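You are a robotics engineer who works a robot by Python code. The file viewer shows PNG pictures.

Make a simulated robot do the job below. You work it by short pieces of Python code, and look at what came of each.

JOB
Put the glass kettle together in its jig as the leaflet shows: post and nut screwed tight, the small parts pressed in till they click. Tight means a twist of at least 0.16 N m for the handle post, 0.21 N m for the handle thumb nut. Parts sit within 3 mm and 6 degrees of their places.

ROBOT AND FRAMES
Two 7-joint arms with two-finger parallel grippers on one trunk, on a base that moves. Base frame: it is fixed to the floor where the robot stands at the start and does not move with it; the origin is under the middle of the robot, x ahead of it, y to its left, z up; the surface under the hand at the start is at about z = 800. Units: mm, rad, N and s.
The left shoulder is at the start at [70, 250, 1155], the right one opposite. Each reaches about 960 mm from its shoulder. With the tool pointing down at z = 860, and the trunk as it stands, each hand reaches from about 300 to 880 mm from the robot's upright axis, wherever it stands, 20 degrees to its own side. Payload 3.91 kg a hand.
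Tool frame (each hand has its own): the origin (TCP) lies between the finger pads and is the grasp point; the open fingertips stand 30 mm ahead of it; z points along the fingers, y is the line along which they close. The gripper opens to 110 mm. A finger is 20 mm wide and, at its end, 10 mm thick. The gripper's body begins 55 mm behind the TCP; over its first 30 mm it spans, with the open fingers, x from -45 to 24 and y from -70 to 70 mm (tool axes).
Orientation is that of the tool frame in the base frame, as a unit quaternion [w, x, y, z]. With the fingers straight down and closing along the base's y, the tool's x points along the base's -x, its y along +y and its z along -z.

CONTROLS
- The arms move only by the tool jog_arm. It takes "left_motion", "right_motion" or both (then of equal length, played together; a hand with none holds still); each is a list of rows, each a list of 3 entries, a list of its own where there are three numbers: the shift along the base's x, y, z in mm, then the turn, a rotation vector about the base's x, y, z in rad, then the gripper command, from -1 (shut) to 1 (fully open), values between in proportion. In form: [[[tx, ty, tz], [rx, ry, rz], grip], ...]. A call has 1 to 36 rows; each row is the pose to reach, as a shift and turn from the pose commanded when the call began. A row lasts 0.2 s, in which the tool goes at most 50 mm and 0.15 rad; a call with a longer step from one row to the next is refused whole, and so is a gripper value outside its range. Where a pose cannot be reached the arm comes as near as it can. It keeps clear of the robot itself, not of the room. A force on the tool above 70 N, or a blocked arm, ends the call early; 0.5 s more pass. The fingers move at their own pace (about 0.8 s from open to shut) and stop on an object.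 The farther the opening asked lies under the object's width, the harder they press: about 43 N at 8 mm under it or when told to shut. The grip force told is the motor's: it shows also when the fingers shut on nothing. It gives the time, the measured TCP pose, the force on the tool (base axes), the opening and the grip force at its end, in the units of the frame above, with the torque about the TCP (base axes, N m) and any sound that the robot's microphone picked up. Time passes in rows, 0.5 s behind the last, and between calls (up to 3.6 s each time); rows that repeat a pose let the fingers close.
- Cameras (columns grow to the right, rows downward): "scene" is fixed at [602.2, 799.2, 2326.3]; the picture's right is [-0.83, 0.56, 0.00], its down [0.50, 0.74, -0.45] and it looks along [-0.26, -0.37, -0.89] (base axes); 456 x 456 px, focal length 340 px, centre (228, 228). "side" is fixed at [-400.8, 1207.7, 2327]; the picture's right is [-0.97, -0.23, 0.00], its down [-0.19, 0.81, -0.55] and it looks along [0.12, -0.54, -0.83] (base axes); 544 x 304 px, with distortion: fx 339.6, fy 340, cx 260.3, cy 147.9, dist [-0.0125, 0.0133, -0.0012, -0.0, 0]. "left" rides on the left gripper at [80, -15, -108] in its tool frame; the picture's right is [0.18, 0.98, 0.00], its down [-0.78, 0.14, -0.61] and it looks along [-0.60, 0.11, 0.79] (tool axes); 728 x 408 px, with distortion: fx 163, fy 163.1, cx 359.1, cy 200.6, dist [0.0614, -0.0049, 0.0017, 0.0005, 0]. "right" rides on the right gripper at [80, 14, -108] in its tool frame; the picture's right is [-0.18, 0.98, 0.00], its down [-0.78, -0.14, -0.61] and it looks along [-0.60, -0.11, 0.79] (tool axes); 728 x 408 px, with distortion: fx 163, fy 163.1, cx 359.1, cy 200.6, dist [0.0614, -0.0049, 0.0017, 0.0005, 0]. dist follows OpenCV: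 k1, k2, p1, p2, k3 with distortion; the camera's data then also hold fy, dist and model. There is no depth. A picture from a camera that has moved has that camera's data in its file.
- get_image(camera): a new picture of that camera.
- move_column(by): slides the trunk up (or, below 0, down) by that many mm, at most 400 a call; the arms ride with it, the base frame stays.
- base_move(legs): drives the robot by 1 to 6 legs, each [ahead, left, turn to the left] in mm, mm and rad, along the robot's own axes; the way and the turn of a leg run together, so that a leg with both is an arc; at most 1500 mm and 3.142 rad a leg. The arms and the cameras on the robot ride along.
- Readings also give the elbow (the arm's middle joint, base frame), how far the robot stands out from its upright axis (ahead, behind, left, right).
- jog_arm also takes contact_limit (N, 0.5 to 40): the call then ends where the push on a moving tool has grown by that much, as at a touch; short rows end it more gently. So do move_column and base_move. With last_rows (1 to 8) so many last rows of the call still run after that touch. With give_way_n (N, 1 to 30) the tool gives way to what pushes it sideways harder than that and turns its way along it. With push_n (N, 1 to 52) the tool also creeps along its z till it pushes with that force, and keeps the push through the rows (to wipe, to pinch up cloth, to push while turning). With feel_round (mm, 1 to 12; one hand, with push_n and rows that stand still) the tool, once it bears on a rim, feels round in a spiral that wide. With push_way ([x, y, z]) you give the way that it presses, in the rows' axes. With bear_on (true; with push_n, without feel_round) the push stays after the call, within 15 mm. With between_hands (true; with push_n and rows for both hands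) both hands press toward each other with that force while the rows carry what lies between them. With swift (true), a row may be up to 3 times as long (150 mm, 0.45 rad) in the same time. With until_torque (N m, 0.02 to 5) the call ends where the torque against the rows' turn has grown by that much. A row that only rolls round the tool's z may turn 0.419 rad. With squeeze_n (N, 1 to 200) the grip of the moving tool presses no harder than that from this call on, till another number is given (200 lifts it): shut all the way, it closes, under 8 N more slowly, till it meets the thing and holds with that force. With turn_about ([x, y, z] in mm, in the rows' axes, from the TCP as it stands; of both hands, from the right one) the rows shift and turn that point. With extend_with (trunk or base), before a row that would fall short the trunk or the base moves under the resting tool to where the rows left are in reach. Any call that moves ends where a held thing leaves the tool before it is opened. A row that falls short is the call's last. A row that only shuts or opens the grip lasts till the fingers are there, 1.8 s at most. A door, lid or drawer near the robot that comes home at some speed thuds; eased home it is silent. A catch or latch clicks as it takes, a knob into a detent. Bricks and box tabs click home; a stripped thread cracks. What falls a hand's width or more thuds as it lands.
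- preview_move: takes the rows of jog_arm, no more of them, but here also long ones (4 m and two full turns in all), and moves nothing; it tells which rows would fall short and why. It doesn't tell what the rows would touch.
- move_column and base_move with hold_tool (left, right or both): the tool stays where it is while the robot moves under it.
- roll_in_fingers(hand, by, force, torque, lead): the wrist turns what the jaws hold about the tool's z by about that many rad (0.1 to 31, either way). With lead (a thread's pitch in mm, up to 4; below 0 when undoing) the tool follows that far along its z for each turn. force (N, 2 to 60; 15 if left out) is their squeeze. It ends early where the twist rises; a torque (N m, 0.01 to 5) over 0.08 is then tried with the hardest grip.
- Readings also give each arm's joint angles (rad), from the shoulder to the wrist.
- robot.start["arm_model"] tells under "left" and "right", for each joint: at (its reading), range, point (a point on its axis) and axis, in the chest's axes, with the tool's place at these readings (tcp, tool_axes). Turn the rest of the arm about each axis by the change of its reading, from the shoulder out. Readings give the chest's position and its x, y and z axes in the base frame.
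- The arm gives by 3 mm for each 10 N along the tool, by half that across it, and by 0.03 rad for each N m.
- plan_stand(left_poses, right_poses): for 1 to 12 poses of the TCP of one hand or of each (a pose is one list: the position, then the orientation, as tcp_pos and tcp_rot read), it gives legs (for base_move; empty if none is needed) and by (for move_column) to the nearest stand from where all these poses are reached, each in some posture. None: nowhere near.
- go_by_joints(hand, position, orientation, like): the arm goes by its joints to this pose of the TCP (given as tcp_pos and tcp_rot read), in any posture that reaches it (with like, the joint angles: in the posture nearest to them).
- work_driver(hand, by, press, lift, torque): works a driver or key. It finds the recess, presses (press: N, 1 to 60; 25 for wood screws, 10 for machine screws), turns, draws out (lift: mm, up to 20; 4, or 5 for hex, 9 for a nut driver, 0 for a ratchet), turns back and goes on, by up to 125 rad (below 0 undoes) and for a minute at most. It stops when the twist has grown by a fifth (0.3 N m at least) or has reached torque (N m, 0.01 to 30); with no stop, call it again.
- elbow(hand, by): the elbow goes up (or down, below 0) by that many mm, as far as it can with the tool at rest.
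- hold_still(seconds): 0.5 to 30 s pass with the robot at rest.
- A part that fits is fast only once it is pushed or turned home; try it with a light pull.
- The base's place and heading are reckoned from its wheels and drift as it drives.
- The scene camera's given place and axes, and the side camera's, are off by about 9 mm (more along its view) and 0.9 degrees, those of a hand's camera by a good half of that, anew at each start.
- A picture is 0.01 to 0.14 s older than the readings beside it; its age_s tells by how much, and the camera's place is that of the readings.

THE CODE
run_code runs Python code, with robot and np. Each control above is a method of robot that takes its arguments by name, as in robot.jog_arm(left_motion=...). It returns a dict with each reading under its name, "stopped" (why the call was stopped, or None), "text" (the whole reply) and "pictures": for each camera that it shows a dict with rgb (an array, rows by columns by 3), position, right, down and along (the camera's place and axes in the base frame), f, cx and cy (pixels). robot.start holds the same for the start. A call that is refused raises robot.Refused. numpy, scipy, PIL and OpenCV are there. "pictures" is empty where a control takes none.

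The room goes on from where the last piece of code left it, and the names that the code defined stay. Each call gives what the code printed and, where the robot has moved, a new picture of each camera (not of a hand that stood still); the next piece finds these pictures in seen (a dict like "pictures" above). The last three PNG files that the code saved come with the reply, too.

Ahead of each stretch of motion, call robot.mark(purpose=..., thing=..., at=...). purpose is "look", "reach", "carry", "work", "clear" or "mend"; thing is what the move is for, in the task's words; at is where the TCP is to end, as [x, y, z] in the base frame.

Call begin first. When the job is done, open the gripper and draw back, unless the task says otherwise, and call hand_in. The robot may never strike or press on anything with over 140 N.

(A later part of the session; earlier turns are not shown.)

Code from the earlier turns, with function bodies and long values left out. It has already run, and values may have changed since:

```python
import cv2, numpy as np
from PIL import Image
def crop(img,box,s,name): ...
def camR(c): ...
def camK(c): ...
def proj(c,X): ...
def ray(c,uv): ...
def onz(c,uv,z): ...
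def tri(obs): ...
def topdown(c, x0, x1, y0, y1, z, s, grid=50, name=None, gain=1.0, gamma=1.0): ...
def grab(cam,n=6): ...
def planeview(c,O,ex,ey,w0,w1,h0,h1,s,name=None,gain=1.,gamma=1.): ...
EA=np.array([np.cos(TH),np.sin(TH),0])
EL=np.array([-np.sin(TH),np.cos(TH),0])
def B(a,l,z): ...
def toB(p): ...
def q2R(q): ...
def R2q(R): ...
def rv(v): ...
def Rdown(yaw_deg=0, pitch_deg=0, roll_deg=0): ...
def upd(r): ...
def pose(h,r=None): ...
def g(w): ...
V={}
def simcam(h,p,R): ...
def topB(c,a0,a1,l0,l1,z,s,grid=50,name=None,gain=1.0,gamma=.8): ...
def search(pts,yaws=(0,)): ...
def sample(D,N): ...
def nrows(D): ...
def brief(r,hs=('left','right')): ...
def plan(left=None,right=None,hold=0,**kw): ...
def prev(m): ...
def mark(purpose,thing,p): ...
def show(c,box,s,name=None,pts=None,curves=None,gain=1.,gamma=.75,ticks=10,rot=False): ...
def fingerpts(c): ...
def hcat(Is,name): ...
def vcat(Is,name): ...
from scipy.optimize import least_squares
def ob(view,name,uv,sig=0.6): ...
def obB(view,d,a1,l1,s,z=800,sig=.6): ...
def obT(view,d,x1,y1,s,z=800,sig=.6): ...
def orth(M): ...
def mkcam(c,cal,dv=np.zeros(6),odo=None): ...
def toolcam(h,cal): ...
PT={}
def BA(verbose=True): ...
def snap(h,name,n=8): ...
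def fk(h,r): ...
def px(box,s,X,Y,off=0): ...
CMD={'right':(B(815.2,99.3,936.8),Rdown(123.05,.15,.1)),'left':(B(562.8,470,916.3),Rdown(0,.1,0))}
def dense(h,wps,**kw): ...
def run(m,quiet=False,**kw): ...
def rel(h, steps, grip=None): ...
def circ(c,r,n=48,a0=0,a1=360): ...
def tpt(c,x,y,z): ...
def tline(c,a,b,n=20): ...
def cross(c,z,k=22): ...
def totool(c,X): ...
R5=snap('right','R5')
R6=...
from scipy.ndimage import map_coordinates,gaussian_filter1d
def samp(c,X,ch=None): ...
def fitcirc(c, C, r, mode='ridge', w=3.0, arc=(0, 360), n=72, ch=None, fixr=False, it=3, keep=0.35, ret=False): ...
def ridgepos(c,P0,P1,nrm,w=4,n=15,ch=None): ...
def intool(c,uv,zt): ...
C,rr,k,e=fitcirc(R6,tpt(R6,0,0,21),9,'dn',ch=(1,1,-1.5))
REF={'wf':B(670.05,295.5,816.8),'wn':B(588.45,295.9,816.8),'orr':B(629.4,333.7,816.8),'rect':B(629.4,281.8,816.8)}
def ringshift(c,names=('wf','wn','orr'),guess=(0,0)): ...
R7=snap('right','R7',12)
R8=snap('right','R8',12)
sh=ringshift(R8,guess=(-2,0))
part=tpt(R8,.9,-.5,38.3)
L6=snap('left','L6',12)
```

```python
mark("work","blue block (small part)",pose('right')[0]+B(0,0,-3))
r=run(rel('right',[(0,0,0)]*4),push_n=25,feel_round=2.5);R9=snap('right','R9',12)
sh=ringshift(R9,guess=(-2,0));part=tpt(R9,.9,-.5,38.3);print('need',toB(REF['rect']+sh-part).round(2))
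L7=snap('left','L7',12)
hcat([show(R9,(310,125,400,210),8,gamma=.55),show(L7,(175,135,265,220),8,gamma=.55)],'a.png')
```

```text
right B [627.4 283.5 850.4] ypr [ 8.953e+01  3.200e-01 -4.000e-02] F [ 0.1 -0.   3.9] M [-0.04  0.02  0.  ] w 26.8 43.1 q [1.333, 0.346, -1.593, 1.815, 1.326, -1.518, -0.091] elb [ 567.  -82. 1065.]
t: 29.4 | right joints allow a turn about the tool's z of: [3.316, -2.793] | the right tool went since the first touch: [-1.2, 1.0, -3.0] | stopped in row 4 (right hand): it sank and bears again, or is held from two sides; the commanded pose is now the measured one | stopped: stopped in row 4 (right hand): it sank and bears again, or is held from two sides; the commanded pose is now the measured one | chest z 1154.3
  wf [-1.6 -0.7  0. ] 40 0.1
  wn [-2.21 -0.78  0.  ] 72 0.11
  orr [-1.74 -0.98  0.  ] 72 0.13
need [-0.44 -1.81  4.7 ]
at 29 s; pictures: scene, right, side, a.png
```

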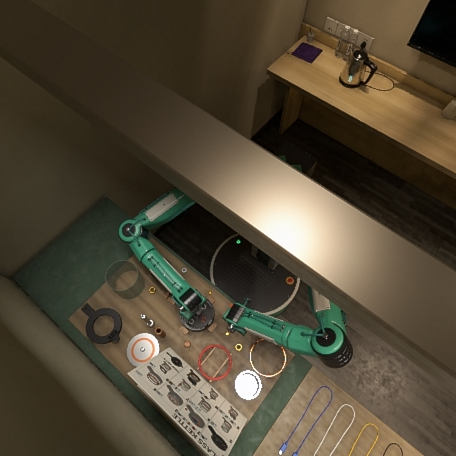

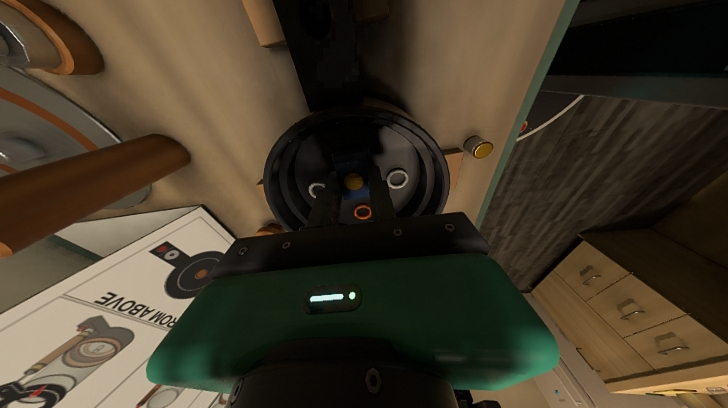

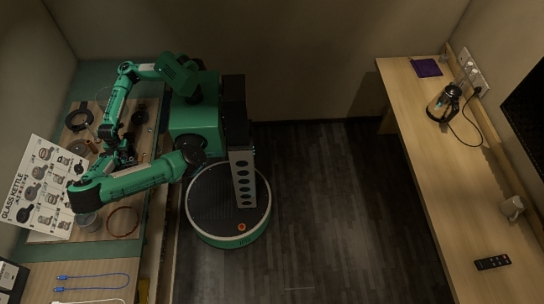

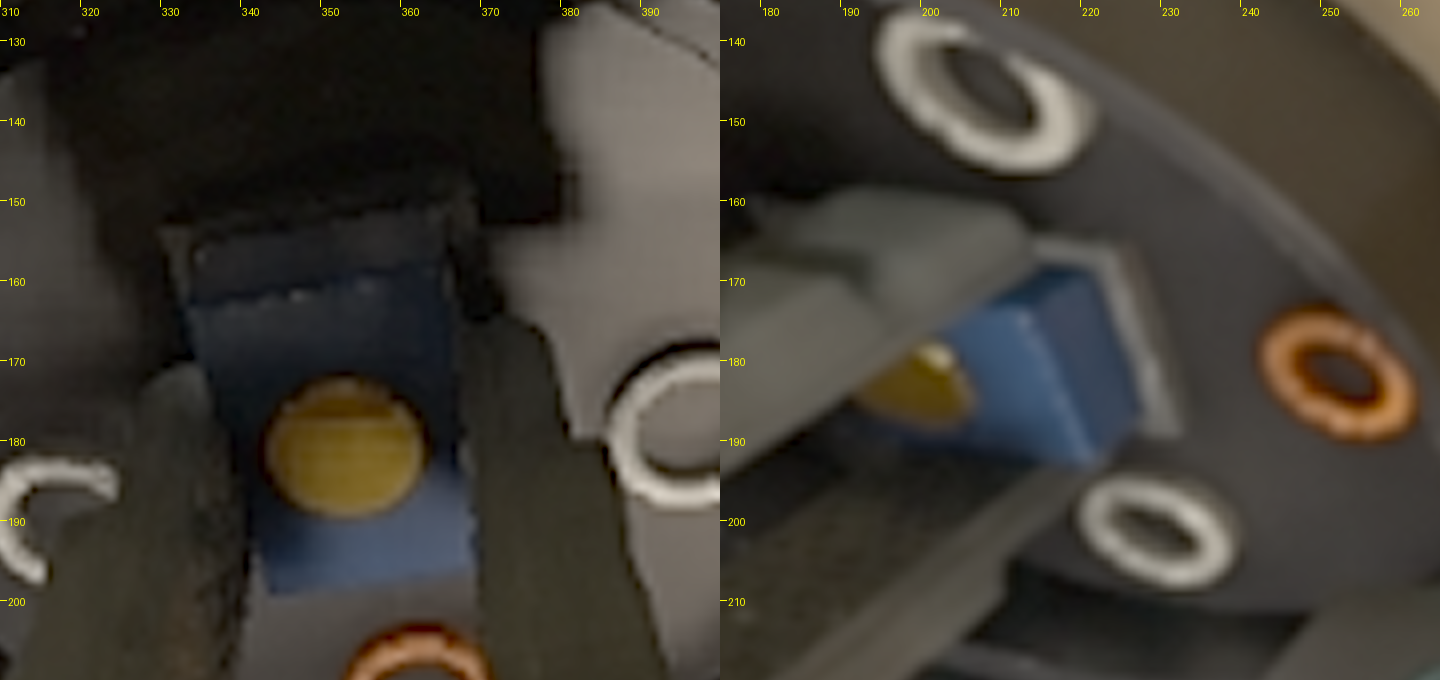

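```python
print(r['text']);print(r.keys())
print(toB(ringshift(V['L6'],guess=(-2,2))),toB(ringshift(V['L7'],guess=(-2,0))))
for vn in('L5','L6','L7'):
    C,rr,k,e=fitcirc(V[vn],PT['lamp'],6.8,'abs',w=3.5,ch=(1,0.3,-1));print(vn,toB(C).round(1),toB(V[vn]['tcp']).round(1),round(rr,1),k,round(e,2))
```

```text
t: 29.4
left_tcp_pos: [421.8, 600.3, 892.5]
left_tcp_rot: [-0.002, -0.136, 0.991, 0.0]
left_contact_force: [-0.4, 0.2, -1.0]
left_mean force: [0.04, 0.04, 0.02]
left_moment: [-0.03, 0.01, 0.03]
left_grip_width: 17.0
left_grip_force: 42.6
left_joint angles: [-1.04, 2.536, 0.726, 2.224, 1.637, -0.911, 1.417]
left_elbow: [277.2, 855.1, 1310.4]
right_tcp_pos: [528.2, 441.6, 850.4]
right_tcp_rot: [-0.002, 0.794, -0.608, -0.002]
right_contact_force: [0.1, 0.0, 3.9]
right_mean force: [0.84, 0.67, 8.92]
right_moment: [-0.04, 0.01, 0.0]
right_grip_width: 26.8
right_grip_force: 43.1
right_joint angles: [1.333, 0.346, -1.593, 1.815, 1.326, -1.518, -0.091]
right_elbow: [568.2, 73.4, 1065.2]
right joints allow a turn about the tool's z of: [3.316, -2.793]
the right tool went since the first touch: [-1.2, 1.0, -3.0]
trunk travel left (down, up): [-590.0, 350.0]
robot x, y, heading: [42.5, 311.0, 0.267]
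stands out: [556.0, 290.0, 552.0, 427.0]
chest position: [50.4, 312.0, 1154.3]
chest axes: [[0.965, 0.2623, -0.0039], [-0.2623, 0.965, -0.0006], [0.0036, 0.0016, 1.0]]
stopped in row 4 (right hand): it sank and bears again, or is held from two sides; the commanded pose is now the measured one
dict_keys(['stopped', 'text', 't', 'left_tcp_pos', 'left_tcp_rot', 'left_contact_force', 'left_mean force', 'left_moment', 'left_grip_width', 'left_grip_force', 'left_joint angles', 'left_elbow', 'right_tcp_pos', 'right_tcp_rot', 'right_contact_force', 'right_mean force', 'right_moment', 'right_grip_width', 'right_grip_force', 'right_joint angles', 'right_elbow', "right joints allow a turn about the tool's z of", 'the right tool went since the first touch', 'trunk travel left (down, up)', 'robot x, y, heading', 'stands out', 'chest position', 'chest axes', 'stopped in row 4 (right hand)', 'pictures'])
  wf [-2.9   2.24  0.  ] 61 0.2
  wn [-2.07  2.33  0.  ] 53 0.11
  orr [-2.5   1.73  0.  ] 61 0.22
  wf [-4.02  1.02  0.  ] 71 0.13
  wn [-3.03  1.03  0.  ] 53 0.07
  orr [-3.48  0.41  0.  ] 60 0.24
[-2.50921912  2.08652768  0.        ] [-3.56049347  0.82100597  0.        ]
L5 [504.  389.  823.6] [567.7 464.3 892.6] 6.9 72 0.12
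L6 [503.9 389.1 823.6] [567.3 464.9 892.6] 6.8 72 0.12
L7 [503.8 388.7 823.6] [567.6 464.9 892.5] 6.9 72 0.12
at 29 s; pictures: none, as the robot has not moved
```

```python
mark("work","blue block (small part)",pose('right')[0]+B(0,0,-1))
r=run(rel('right',[(0,0,0)]*8),push_n=40);print(r['right_mean force'])
L8=snap('left','L8',12);R10=snap('right','R10',12)
hcat([show(R10,(310,125,400,210),8,gamma=.55),show(L8,(175,135,265,220),8,gamma=.55)],'a.png')
```

```text
right B [627.4 283.6 850.3] ypr [89.53  0.39 -0.13] F [-3.2 -3.  40.1] M [-0.26  0.26 -0.08] w 26.8 43.1 q [1.33, 0.342, -1.593, 1.805, 1.325, -1.518, -0.099] elb [ 564.  -83. 1062.]
t: 31.2 | right joints allow a turn about the tool's z of: [3.316, -2.793] | stopped: None | chest z 1154.7
[-1.4, -3.19, 33.1]
at 31 s; pictures: scene, side, a.png
```

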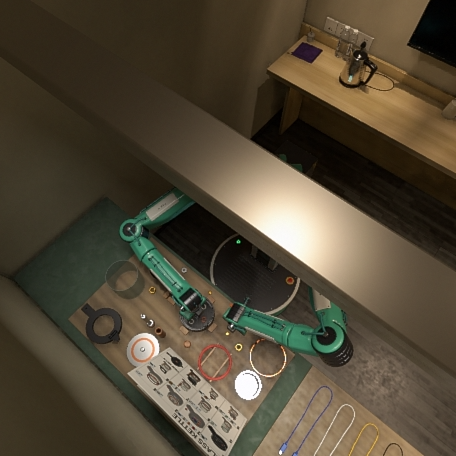

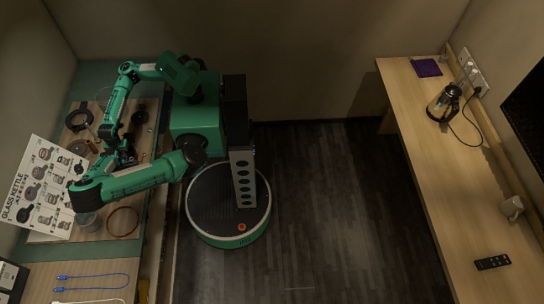

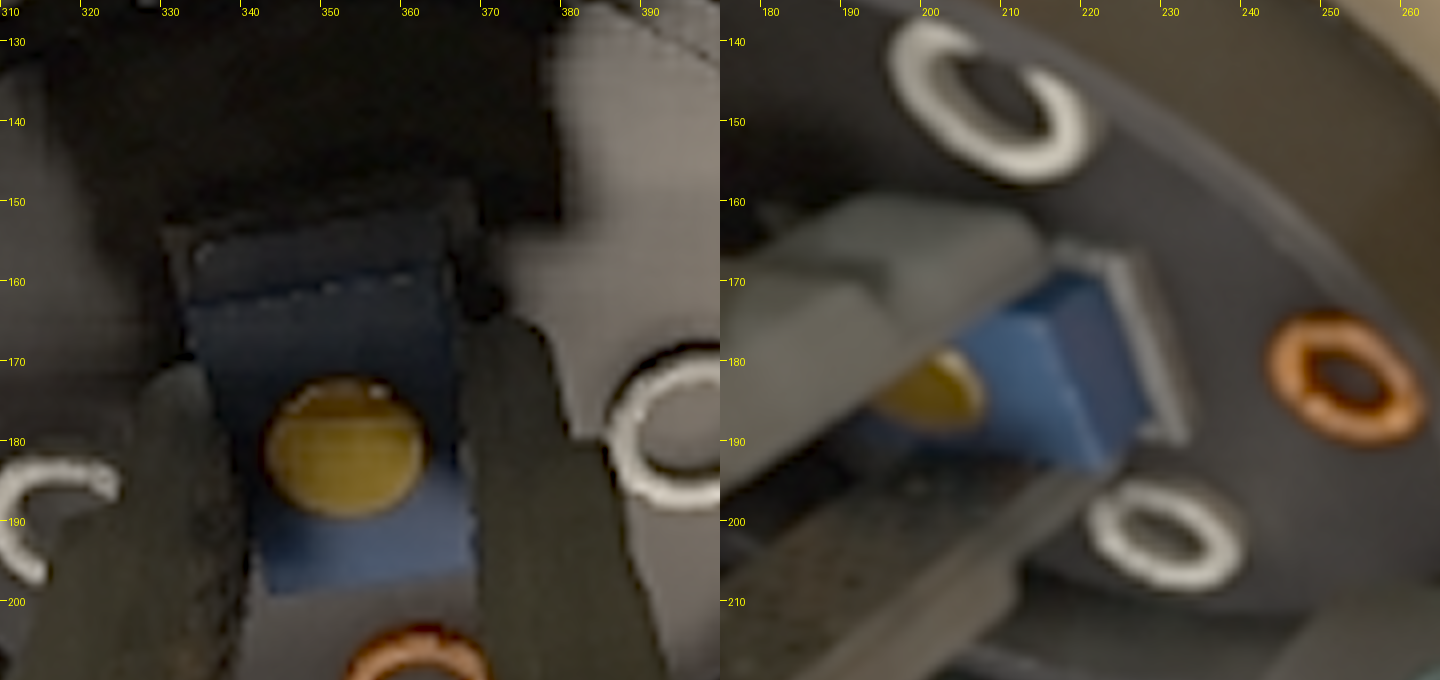

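```python
mark("work","blue block (small part)",pose('right')[0]+B(0,0,2.5))
r=run(rel('right',[(0,0,1.5),(0,0,2.5),(0,0,2.5),(0,0,2.5)]));print(r['right_mean force'])
L9=snap('left','L9',12);R11=snap('right','R11',12)
hcat([show(R11,(310,125,400,210),8,gamma=.55),show(L9,(175,135,265,220),8,gamma=.55)],'a.png')
```

```text
right B [627.4 283.6 850.3] ypr [89.53  0.23 -0.11] F [-0.6 -5.1 33.4] M [-0.29  0.2  -0.02] w 26.8 43.0 q [1.33, 0.342, -1.592, 1.806, 1.325, -1.52, -0.096] elb [ 567.  -85. 1061.]
t: 32.1 | right joints allow a turn about the tool's z of: [3.316, -2.793] | stopped: None | chest z 1154.0
[-0.3, -4.33, 32.97]
at 32 s; pictures: scene, side, a.png
```

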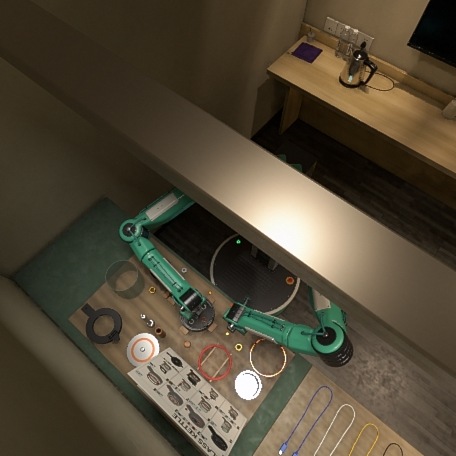

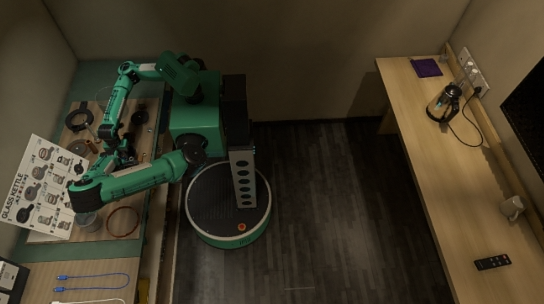

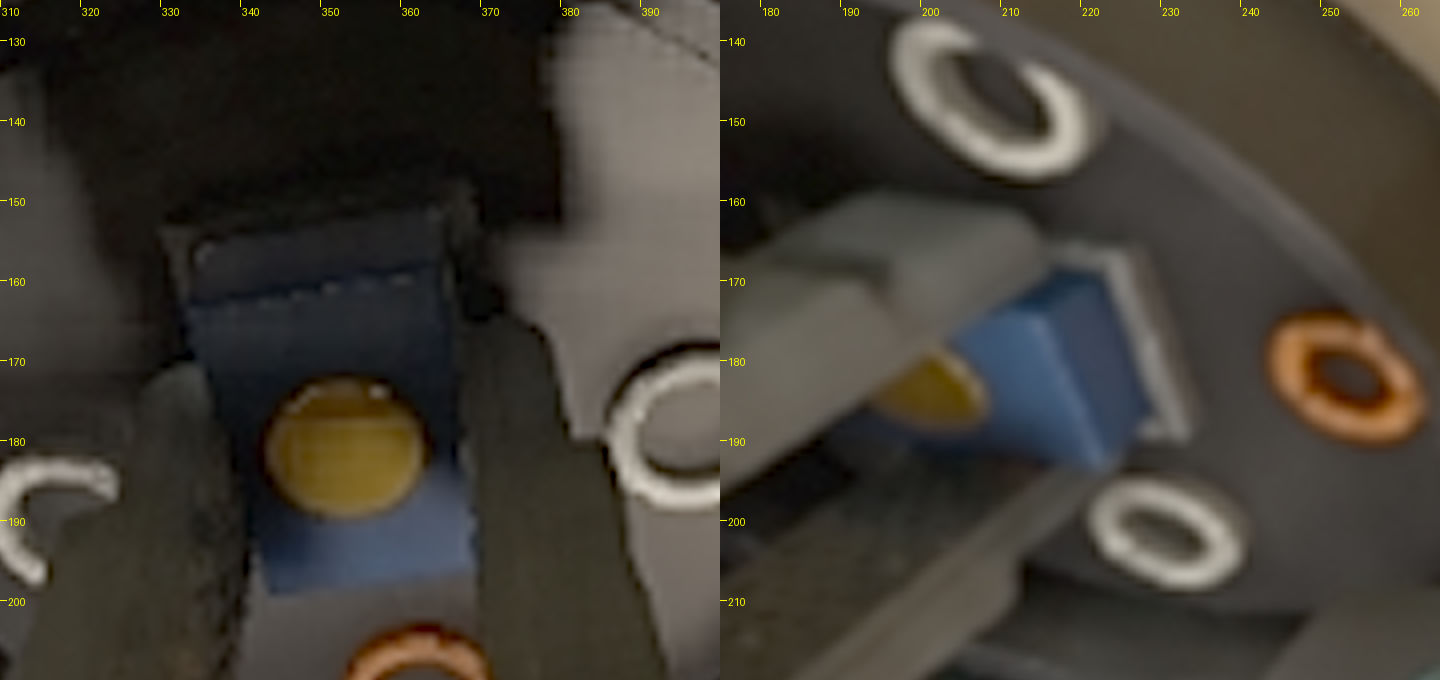

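```python
r=run(rel('right',[(0,0,6),(0,0,11),(0,0,14),(0,0,14),(0,0,14),(0,0,14)]));print(r['right_mean force'])
L9=snap('left','L9',12);R11=snap('right','R11',12)
hcat([show(R11,(310,125,400,210),8,gamma=.55),show(L9,(175,135,265,220),8,gamma=.55)],'a.png')
```

```text
right B [627.  283.9 850.5] ypr [8.953e+01 4.100e-01 3.000e-02] F [ 0.2 -0.4  1. ] M [-0.   -0.01  0.04] w 26.8 42.9 q [1.33, 0.346, -1.59, 1.817, 1.323, -1.52, -0.091] elb [ 567.  -83. 1063.]
t: 34.0 | right joints allow a turn about the tool's z of: [3.316, -2.793] | stopped: None | chest z 1154.6
[0.17, 0.0, 0.13]
at 34 s; pictures: scene, side, a.png
```

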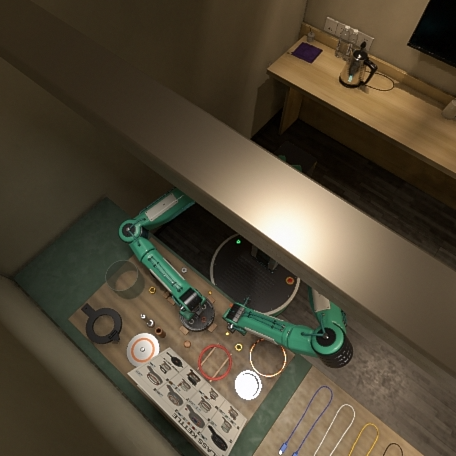

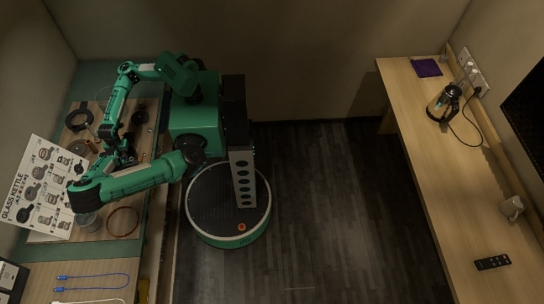

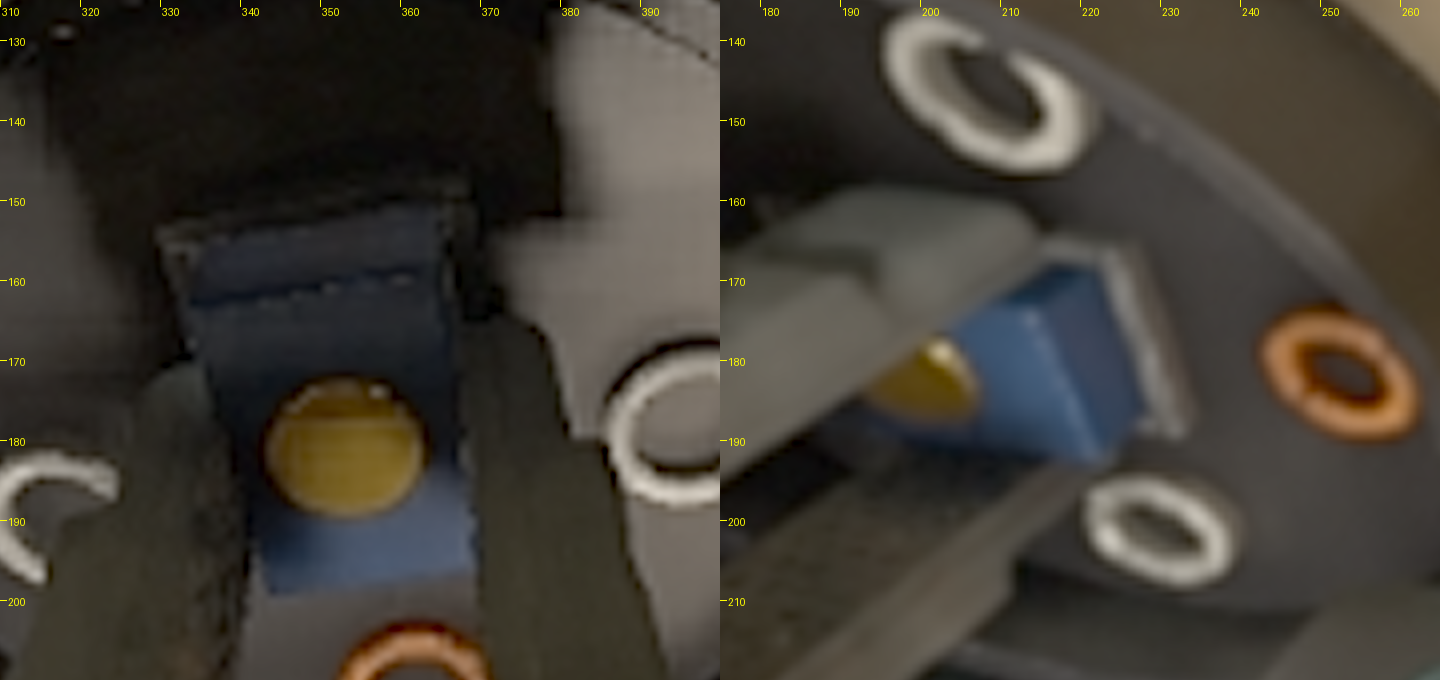

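```python
r=run(rel('right',[(0,0,2),(0,0,3),(0,0,3),(0,0,3),(0,0,3)]));print(r['right_mean force'])
L9=snap('left','L9',12);R11=snap('right','R11',12)
hcat([show(R11,(310,125,400,210),6,gamma=.55),show(L9,(175,135,265,220),6,gamma=.55)],'a.png')
```

```text
right B [627.6 284.1 852.4] ypr [8.953e+01 4.100e-01 3.000e-02] F [-0.8 -0.7 -1.1] M [ 0.02  0.01 -0.03] w 26.8 42.9 q [1.333, 0.349, -1.587, 1.819, 1.326, -1.524, -0.093] elb [ 568.  -83. 1064.]
t: 35.0 | right joints allow a turn about the tool's z of: [3.316, -2.793] | stopped: None | chest z 1154.6
[-0.17, -0.04, -0.13]
at 35 s; pictures: scene, side, a.png
```

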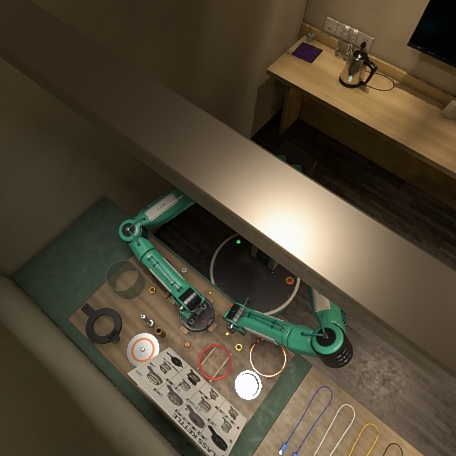

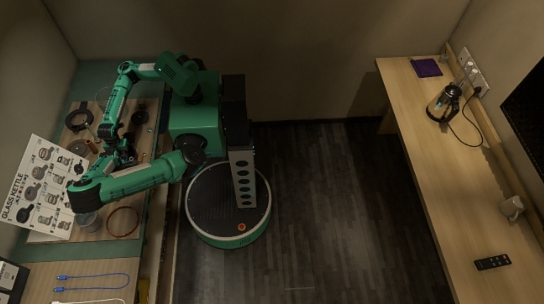

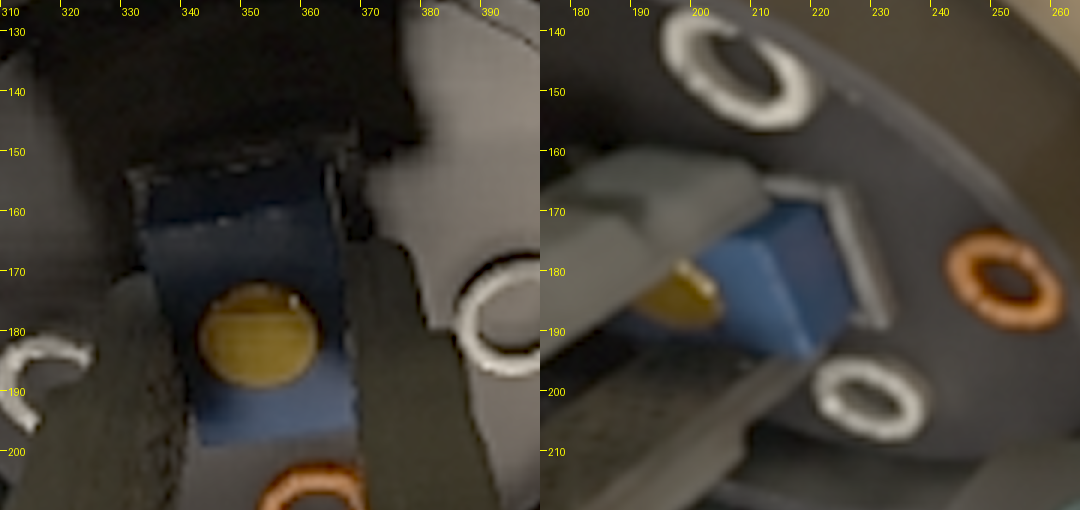

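```python
mark("work","blue block (small part)",pose('right')[0]+B(0,0,-2))
r=run(rel('right',[(0,0,4),(0,0,8)]))
r=run(rel('right',[(0,0,-z) for z in(4,8,10,12,14,16,18,20,22,24)]),contact_limit=25)
L9=snap('left','L9',12);R11=snap('right','R11',12)
hcat([show(R11,(310,125,400,210),6,gamma=.55),show(L9,(175,135,265,220),6,gamma=.55)],'a.png')
```

```text
right B [626.9 282.4 861.8] ypr [8.953e+01 4.100e-01 3.000e-02] F [ 1.1 -0.3  0.1] M [-0.01 -0.03 -0.03] w 26.8 43.1 q [1.344, 0.351, -1.576, 1.827, 1.34, -1.536, -0.091] elb [ 569.  -85. 1068.]
t: 35.8 | right joints allow a turn about the tool's z of: [3.316, -2.793] | stopped: None | chest z 1154.6
right B [627.9 283.8 849.4] ypr [ 8.953e+01  4.800e-01 -6.000e-02] F [1.4 1.8 2.5] M [-0.03 -0.03 -0.01] w 26.8 42.8 q [1.325, 0.347, -1.583, 1.817, 1.319, -1.524, -0.094] elb [ 568.  -85. 1063.]
t: 38.4 | right joints allow a turn about the tool's z of: [3.316, -2.793] | stopped in row 10 (right hand): the force on the tool changed by as much as was asked; the commanded pose now lies on the row's line, as far along as the tool got | stopped: stopped in row 10 (right hand): the force on the tool changed by as much as was asked; the commanded pose now lies on the row's line, as far along as the tool got | chest z 1154.4
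at 38 s; pictures: scene, side, a.png
```

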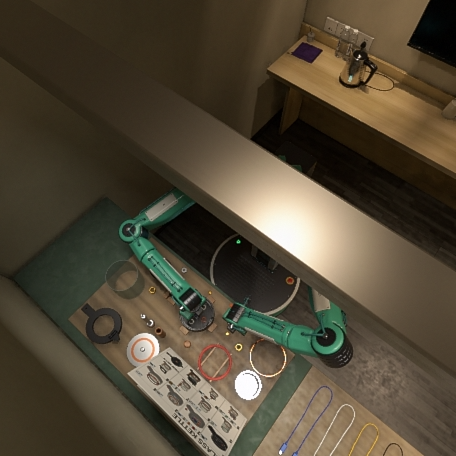

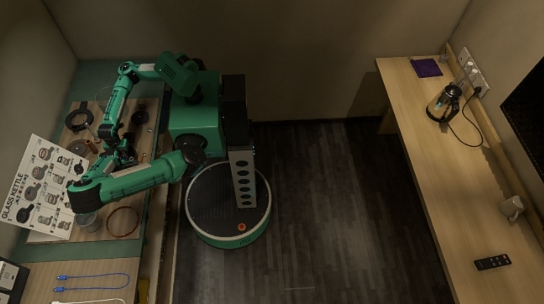

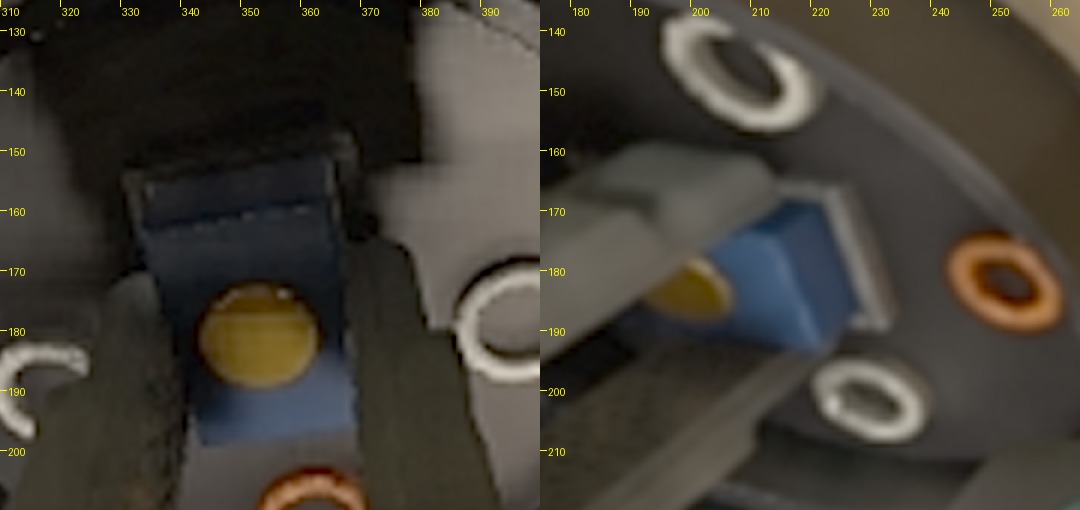

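```python
r=run(rel('right',[(0,0,3),(0,0,4.5),(0,0,4.5),(0,0,4.5),(0,0,4.5)]));print(r['right_mean force'])
L10=snap('left','L10',12)
hcat([show(L9,(175,135,265,220),6,gamma=.55),show(L10,(175,135,265,220),6,gamma=.55)],'a.png')
```

```text
right B [626.  282.9 852.8] ypr [8.953e+01 2.500e-01 5.000e-02] F [-0.6 -0.7 -0.1] M [0.   0.   0.02] w 26.8 42.9 q [1.33, 0.351, -1.58, 1.822, 1.325, -1.531, -0.093] elb [ 567.  -86. 1062.]
t: 39.5 | right joints allow a turn about the tool's z of: [3.316, -2.793] | stopped: None | chest z 1154.6
[-0.66, 0.05, -0.33]
at 40 s; pictures: scene, right, side, a.png
```

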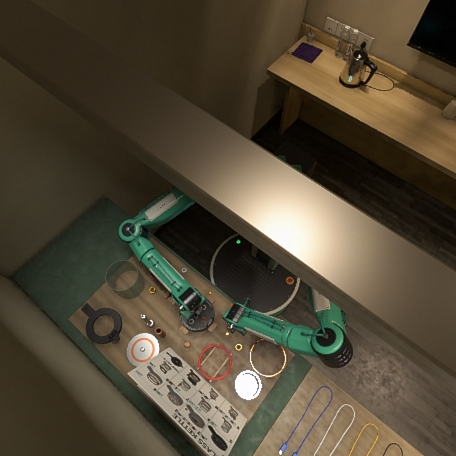

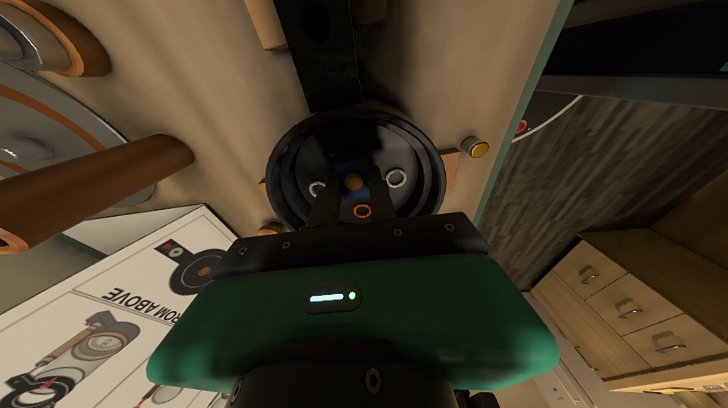

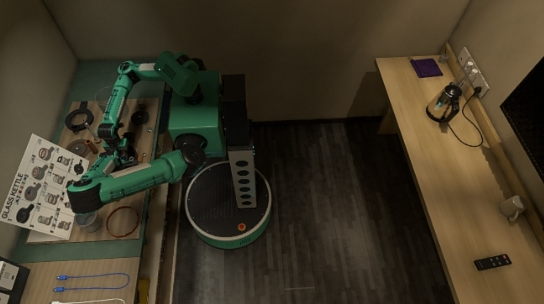

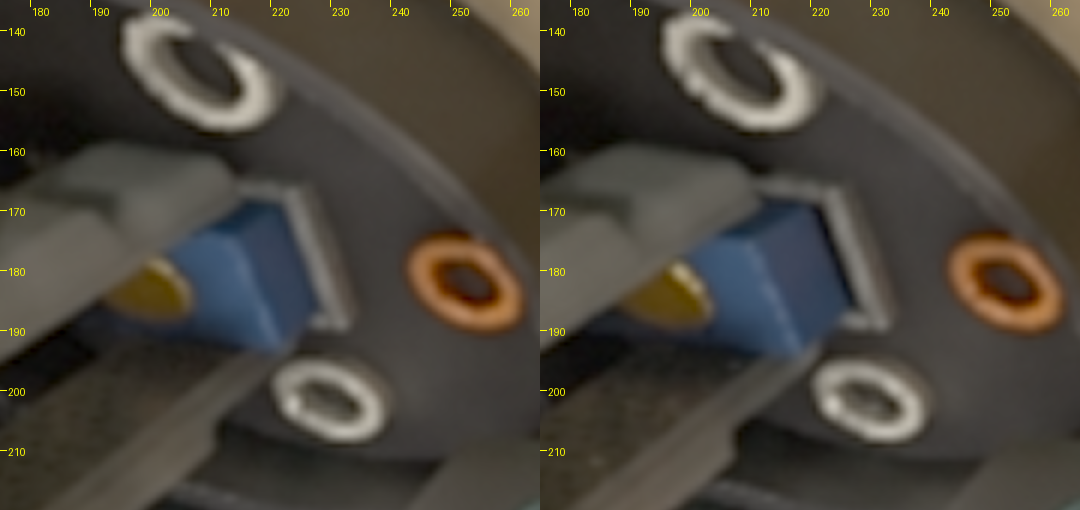

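```python
mark("carry","blue block (small part)",pose('right')[0]+B(0,0,-3))
r=run(rel('right',[(.5,.3,-z) for z in(2,4,6,8,10,12,14)]),contact_limit=14)
L10=snap('left','L10',12);R12=snap('right','R12',12)
sh=ringshift(R12,guess=(-2,-1))
hcat([show(L10,(175,135,265,220),6,gamma=.55),topB(R12,495,565,245,325,824,7,grid=10),topB(V['L2'],495,565,245,325,818,7,grid=10)],'a.png')
```

```text
right B [628.4 283.5 851.1] ypr [89.53  0.5   0.1 ] F [0.9 1.4 0.2] M [ 0.07  0.05 -0.03] w 26.8 43.3 q [1.323, 0.351, -1.58, 1.817, 1.318, -1.525, -0.096] elb [ 565.  -84. 1063.]
t: 41.4 | right joints allow a turn about the tool's z of: [3.316, -2.793] | stopped in row 7 (right hand): the force on the tool changed by as much as was asked; the commanded pose now lies on the row's line, as far along as the tool got | stopped: stopped in row 7 (right hand): the force on the tool changed by as much as was asked; the commanded pose now lies on the row's line, as far along as the tool got | chest z 1154.5
  wf [-0.6   0.22  0.  ] 37 0.08
  wn [-1.51  0.53  0.  ] 71 0.12
  orr [-0.72  0.12  0.  ] 70 0.11
at 41 s; pictures: scene, right, side, a.png
```

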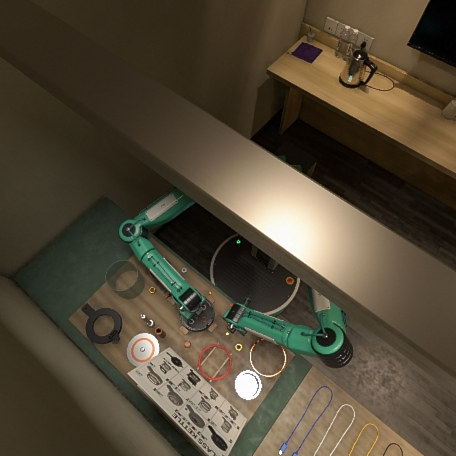

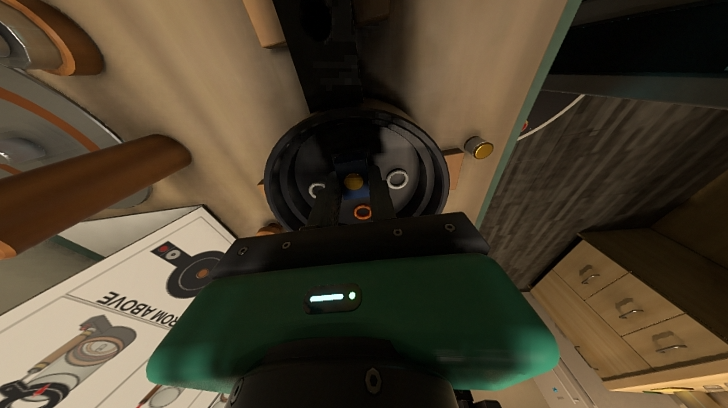

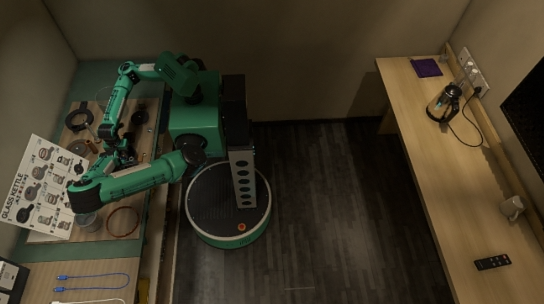

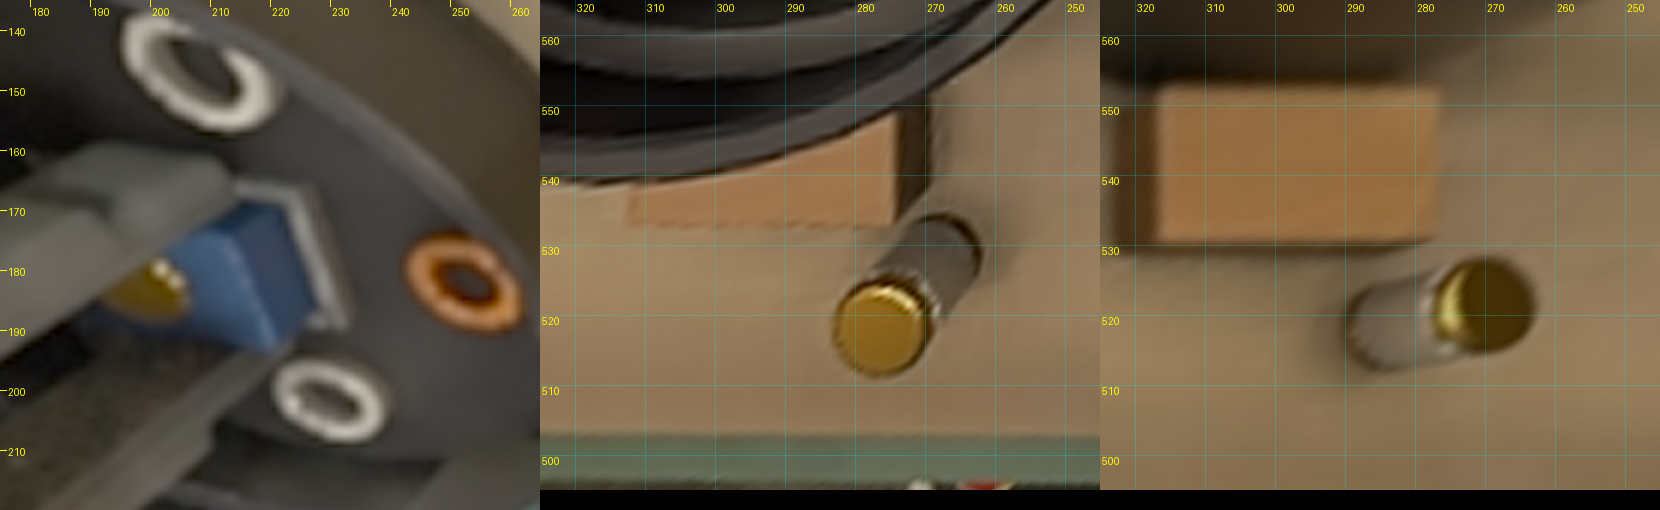

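```python
def polar(c,C,z,r0,r1,s=6,n=360,gain=2,gamma=.6):
    th=np.radians(np.arange(n)*360/n);U=np.cos(th)[:,None]*EA+np.sin(th)[:,None]*EL;rs=np.arange(r0,r1,1/s)
    C=np.array([C[0],C[1],z]);uv=proj(c,C+U[None]*rs[:,None,None]).astype(np.float32)
    im=cv2.remap(np.asarray(c['rgb'],np.float32),uv[...,0],uv[...,1],cv2.INTER_CUBIC)
    return Image.fromarray((np.clip(im*gain/255,0,1)**gamma*255).astype(np.uint8))
CC=B(629.25,295.7,0)
cv=lambda C,L:[circ([C[0],C[1],z],r_,90) for r_,z in L]
prof=[(60,814),(60,834),(69,834),(69,852),(75,852),(75,806)]
hcat([show(V['L2'],(115,105,300,230),4.6,curves=cv(CC,prof),gamma=.55,gain=1.4,ticks=20),show(V['R0'],(495,22,635,140),5,curves=cv(CC,prof),gamma=.55,gain=1.4,ticks=20)],'a.png')
```

```text
at 41 s; pictures: a.png
```

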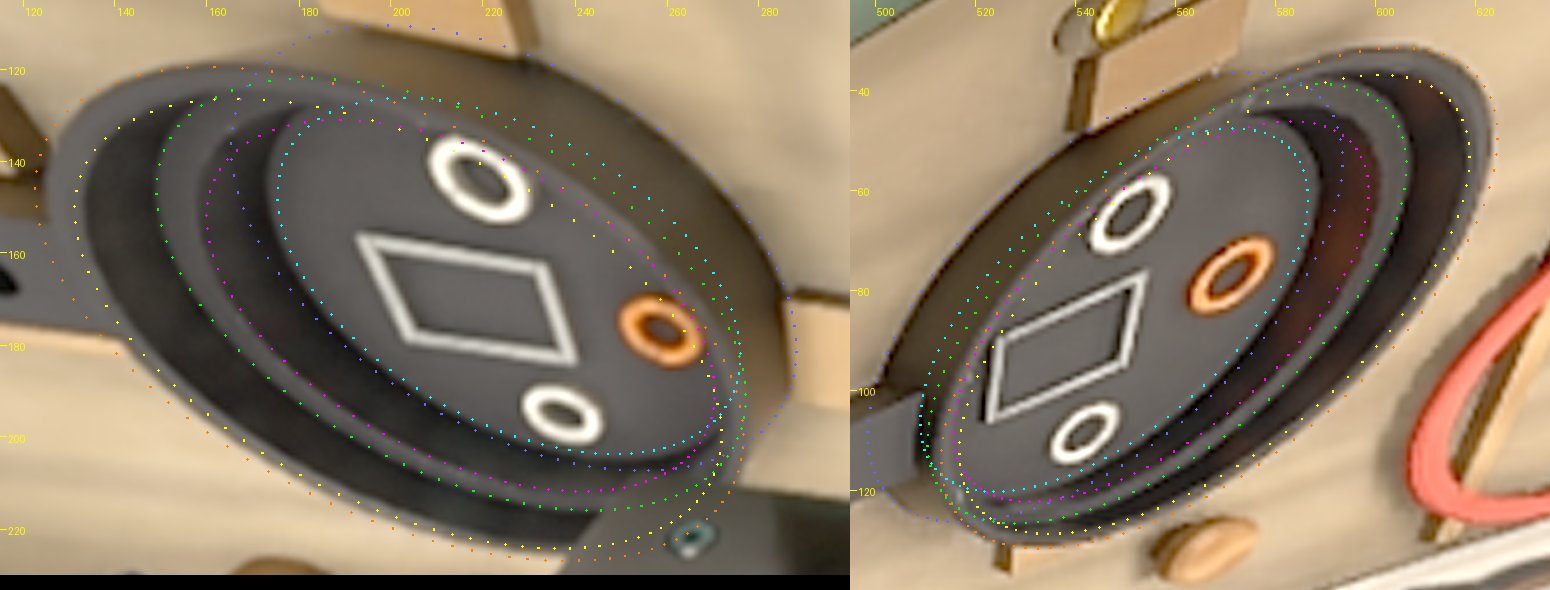

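```python
def fit3(obs,C,r,w=3.,it=3,ch=None,fixxy=False,fixz=False,fixr=False):
    # obs: list of (view, mode, arc)
    x=np.r_[C,r].astype(float);x0=x.copy()
    for k in range(it):
        UV=[]
        for c,mode,arc in obs:
            c=V[c] if isinstance(c,str) else c
            try: _,_,E=fitcirc(c,x[:3],x[3],mode,w=w,arc=arc,n=60,ch=ch,it=1,ret=True,fixr=True)
            except Exception: continue
            if len(E)>1: UV.append((c,ray(c,proj(c,E))))
        def f(y):
            o=[np.linalg.norm((c['position']+v*((y[2]-c['position'][2])/v[:,2])[:,None])[:,:2]-y[:2],axis=1)-y[3] for c,v in UV]
            return np.r_[np.concatenate(o),(y[:2]-x0[:2])*(100 if fixxy else 0),(y[2]-x0[2])*(100 if fixz else 0.01),(y[3]-x0[3])*(100 if fixr else 0)]
        s=least_squares(f,x,loss='soft_l1',f_scale=.4);x=s.x
    return toB(x[:3]).round(2),round(float(x[3]),2),[len(v) for c,v in UV],round(float(np.median(np.abs(s.fun))),2)
Z=lambda C,z:np.array([C[0],C[1],z],float)
print('rim out',fit3([('L2','up',(-130,60)),('R0','up',(10,130)),('R1','up',(100,170))],Z(CC,850),75.5))
print('rim in',fit3([('L2','up',(-140,10)),('R0','up',(20,140))],Z(CC,850),69.5,fixxy=True))
print('ledge out',fit3([('L2','dn',(-130,20)),('R0','dn',(20,140))],Z(CC,833),69.5,fixxy=True))
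print('ledge in',fit3([('L2','up',(-130,20)),('R0','up',(20,140))],Z(CC,833),62.5,fixxy=True))
print('floor',fit3([('L2','dn',(-130,30)),('R0','dn',(10,140))],Z(CC,814),62.5,fixxy=True))
print('f2',fit3([('L2','abs',(0,360)),('R0','abs',(0,360)),('R1','abs',(0,360)),(R12,'abs',(0,360))],PT['f2'],6.5,w=2.5,ch=(.5,.5,-1)))
tR=B(519,274.7,885)
m=plan(right=[(CMD['right'][0]+B(0,0,.01),None,g(35))]);print(m)
```

```text
rim out (array([629.31, 295.67, 848.81]), 76.72, [26, 58, 39], 0.2)
rim in (array([629.25, 295.7 , 848.37]), 71.08, [54, 58], 0.3)
ledge out (array([629.25, 295.7 , 832.8 ]), 70.44, [54, 60], 0.2)
ledge in (array([629.25, 295.7 , 830.76]), 64.94, [51, 59], 0.35)
floor (array([629.25, 295.7 , 811.94]), 63.83, [59, 60], 0.2)
f2 (array([519.69, 274.34, 825.39]), 5.81, [15, 55, 48, 43], 0.45)
{'right_motion': [[[0.0, 0.0, 0.01], [0.0, 0.0, 0.0], -0.3636]]}
at 41 s; pictures: none, as the robot has not moved
```

```python
mark("clear","blue block (small part)",CMD['right'][0]+B(0,0,45))
r=run(rel('right',[(0,0,0)],g(35)),quiet=True)
tR=B(519.7,274.5,842.5);p0=CMD['right'][0]
m=plan(right=[(p0+B(0,0,55),None,None,30),(B(519.7,274.5,905),Rdown(20),g(30)),(tR,None,None,22)],blend=22)
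mark("reach","near fuse (small part)",tR)
r=run(m);R13=snap('right','R13',10)
show(R13,(315,140,405,220),8,'a.png',curves=[cross(R13,R13['tcp'][2]-825)],pts=fingerpts(R13))
C,rr,k,e=fitcirc(R13,Z(R13['tcp'],825),6,'dn',ch=(.5,.5,-1));print(totool(R13,C).round(1),rr,k)
```

```text
right B [517.7 273.9 841.1] ypr [19.8  -0.25 -0.4 ] F [-0.7 -1.  -0.4] M [-0.01 -0.02  0.02] w 30.7 0.0 q [1.201, 0.374, -1.571, 2.108, 1.203, -1.637, 1.372] elb [ 550.  -94. 1019.]
t: 45.4 | right joints allow a turn about the tool's z of: [1.745, -4.363] | stopped: None | chest z 1155.0
[-1.6  0.7 16.1] 6.866154369363405 49
at 45 s; pictures: scene, right, side, a.png
```

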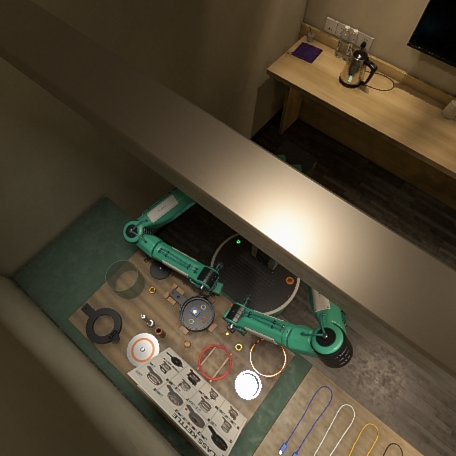

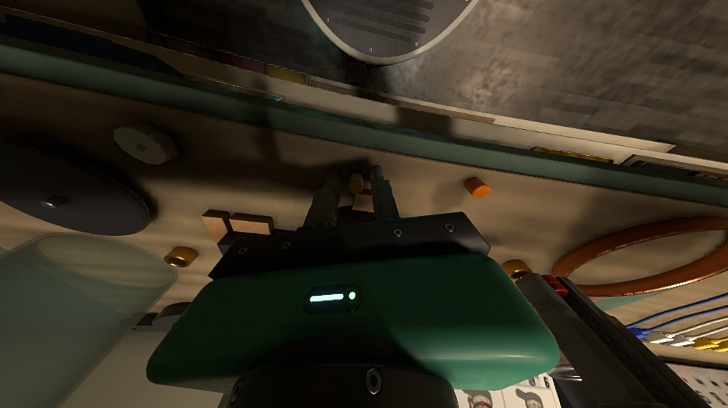

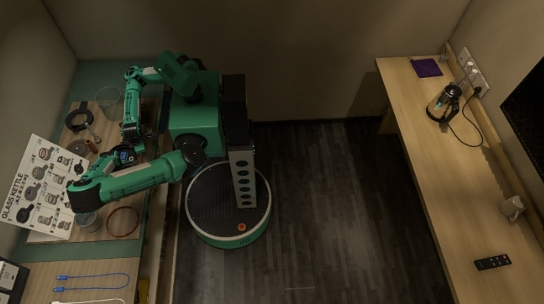

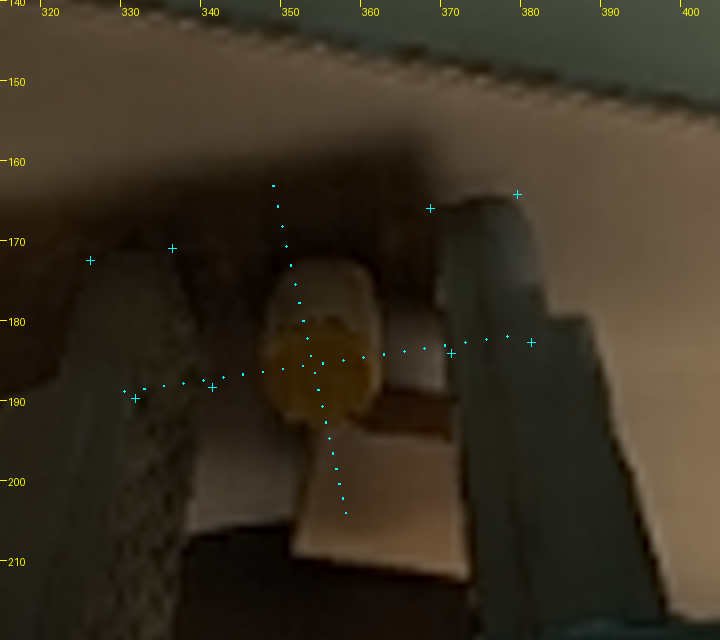

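```python
r=run(rel('right',[(0,0,0)],-1));R14=snap('right','R14',10)
tR=B(586.3,295,860);p0=CMD['right'][0]
m=plan(right=[(p0+B(0,0,62),None,None,30),(B(586.3,295,903),Rdown(0),None,30),(tR,None,None,18)],blend=14)
mark("carry","near fuse (small part)",tR)
r=run(m);R15=snap('right','R15',16);L11=snap('left','L11',12)
sh=ringshift(R15,guess=(-1,-1));print(toB(ringshift(L11,guess=(-2,0))))
hcat([show(R15,(310,135,400,220),8,curves=[cross(R15,16)],gamma=.5,gain=1.5),show(L11,(175,125,265,210),8,gamma=.55)],'a.png')
```

```text
right B [517.8 273.9 841.3] ypr [19.8  -0.25 -0.4 ] F [-0.2 -0.4 -0.1] M [-0.02  0.01 -0.03] w 13.1 42.8 q [1.201, 0.374, -1.571, 2.108, 1.204, -1.637, 1.37] elb [ 550.  -94. 1019.]
t: 46.0 | right joints allow a turn about the tool's z of: [1.745, -4.363] | stopped: None | chest z 1155.0
right B [586.2 295.  859.3] ypr [ 0.04 -0.11  0.02] F [-0.4  0.2  0.5] M [0.01 0.01 0.01] w 13.1 42.9 q [1.229, 0.325, -1.491, 1.913, 1.251, -1.649, 1.553] elb [ 559.  -74. 1027.]
t: 48.2 | right joints allow a turn about the tool's z of: [1.571, -4.538] | stopped: None | chest z 1155.3
  wf [-2.39 -1.52  0.  ] 16 0.74
  wn [-1.92 -0.51  0.  ] 18 0.35
  orr [-1.19 -0.85  0.  ] 72 0.14
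  wf [-0.4  -0.26  0.  ] 70 0.09
  wn [ 0.18 -0.76  0.  ] 22 0.14
  orr [-0.37 -0.28  0.  ] 64 0.22
[-0.38429939 -0.27246388  0.        ]
at 48 s; pictures: scene, right, side, a.png
```

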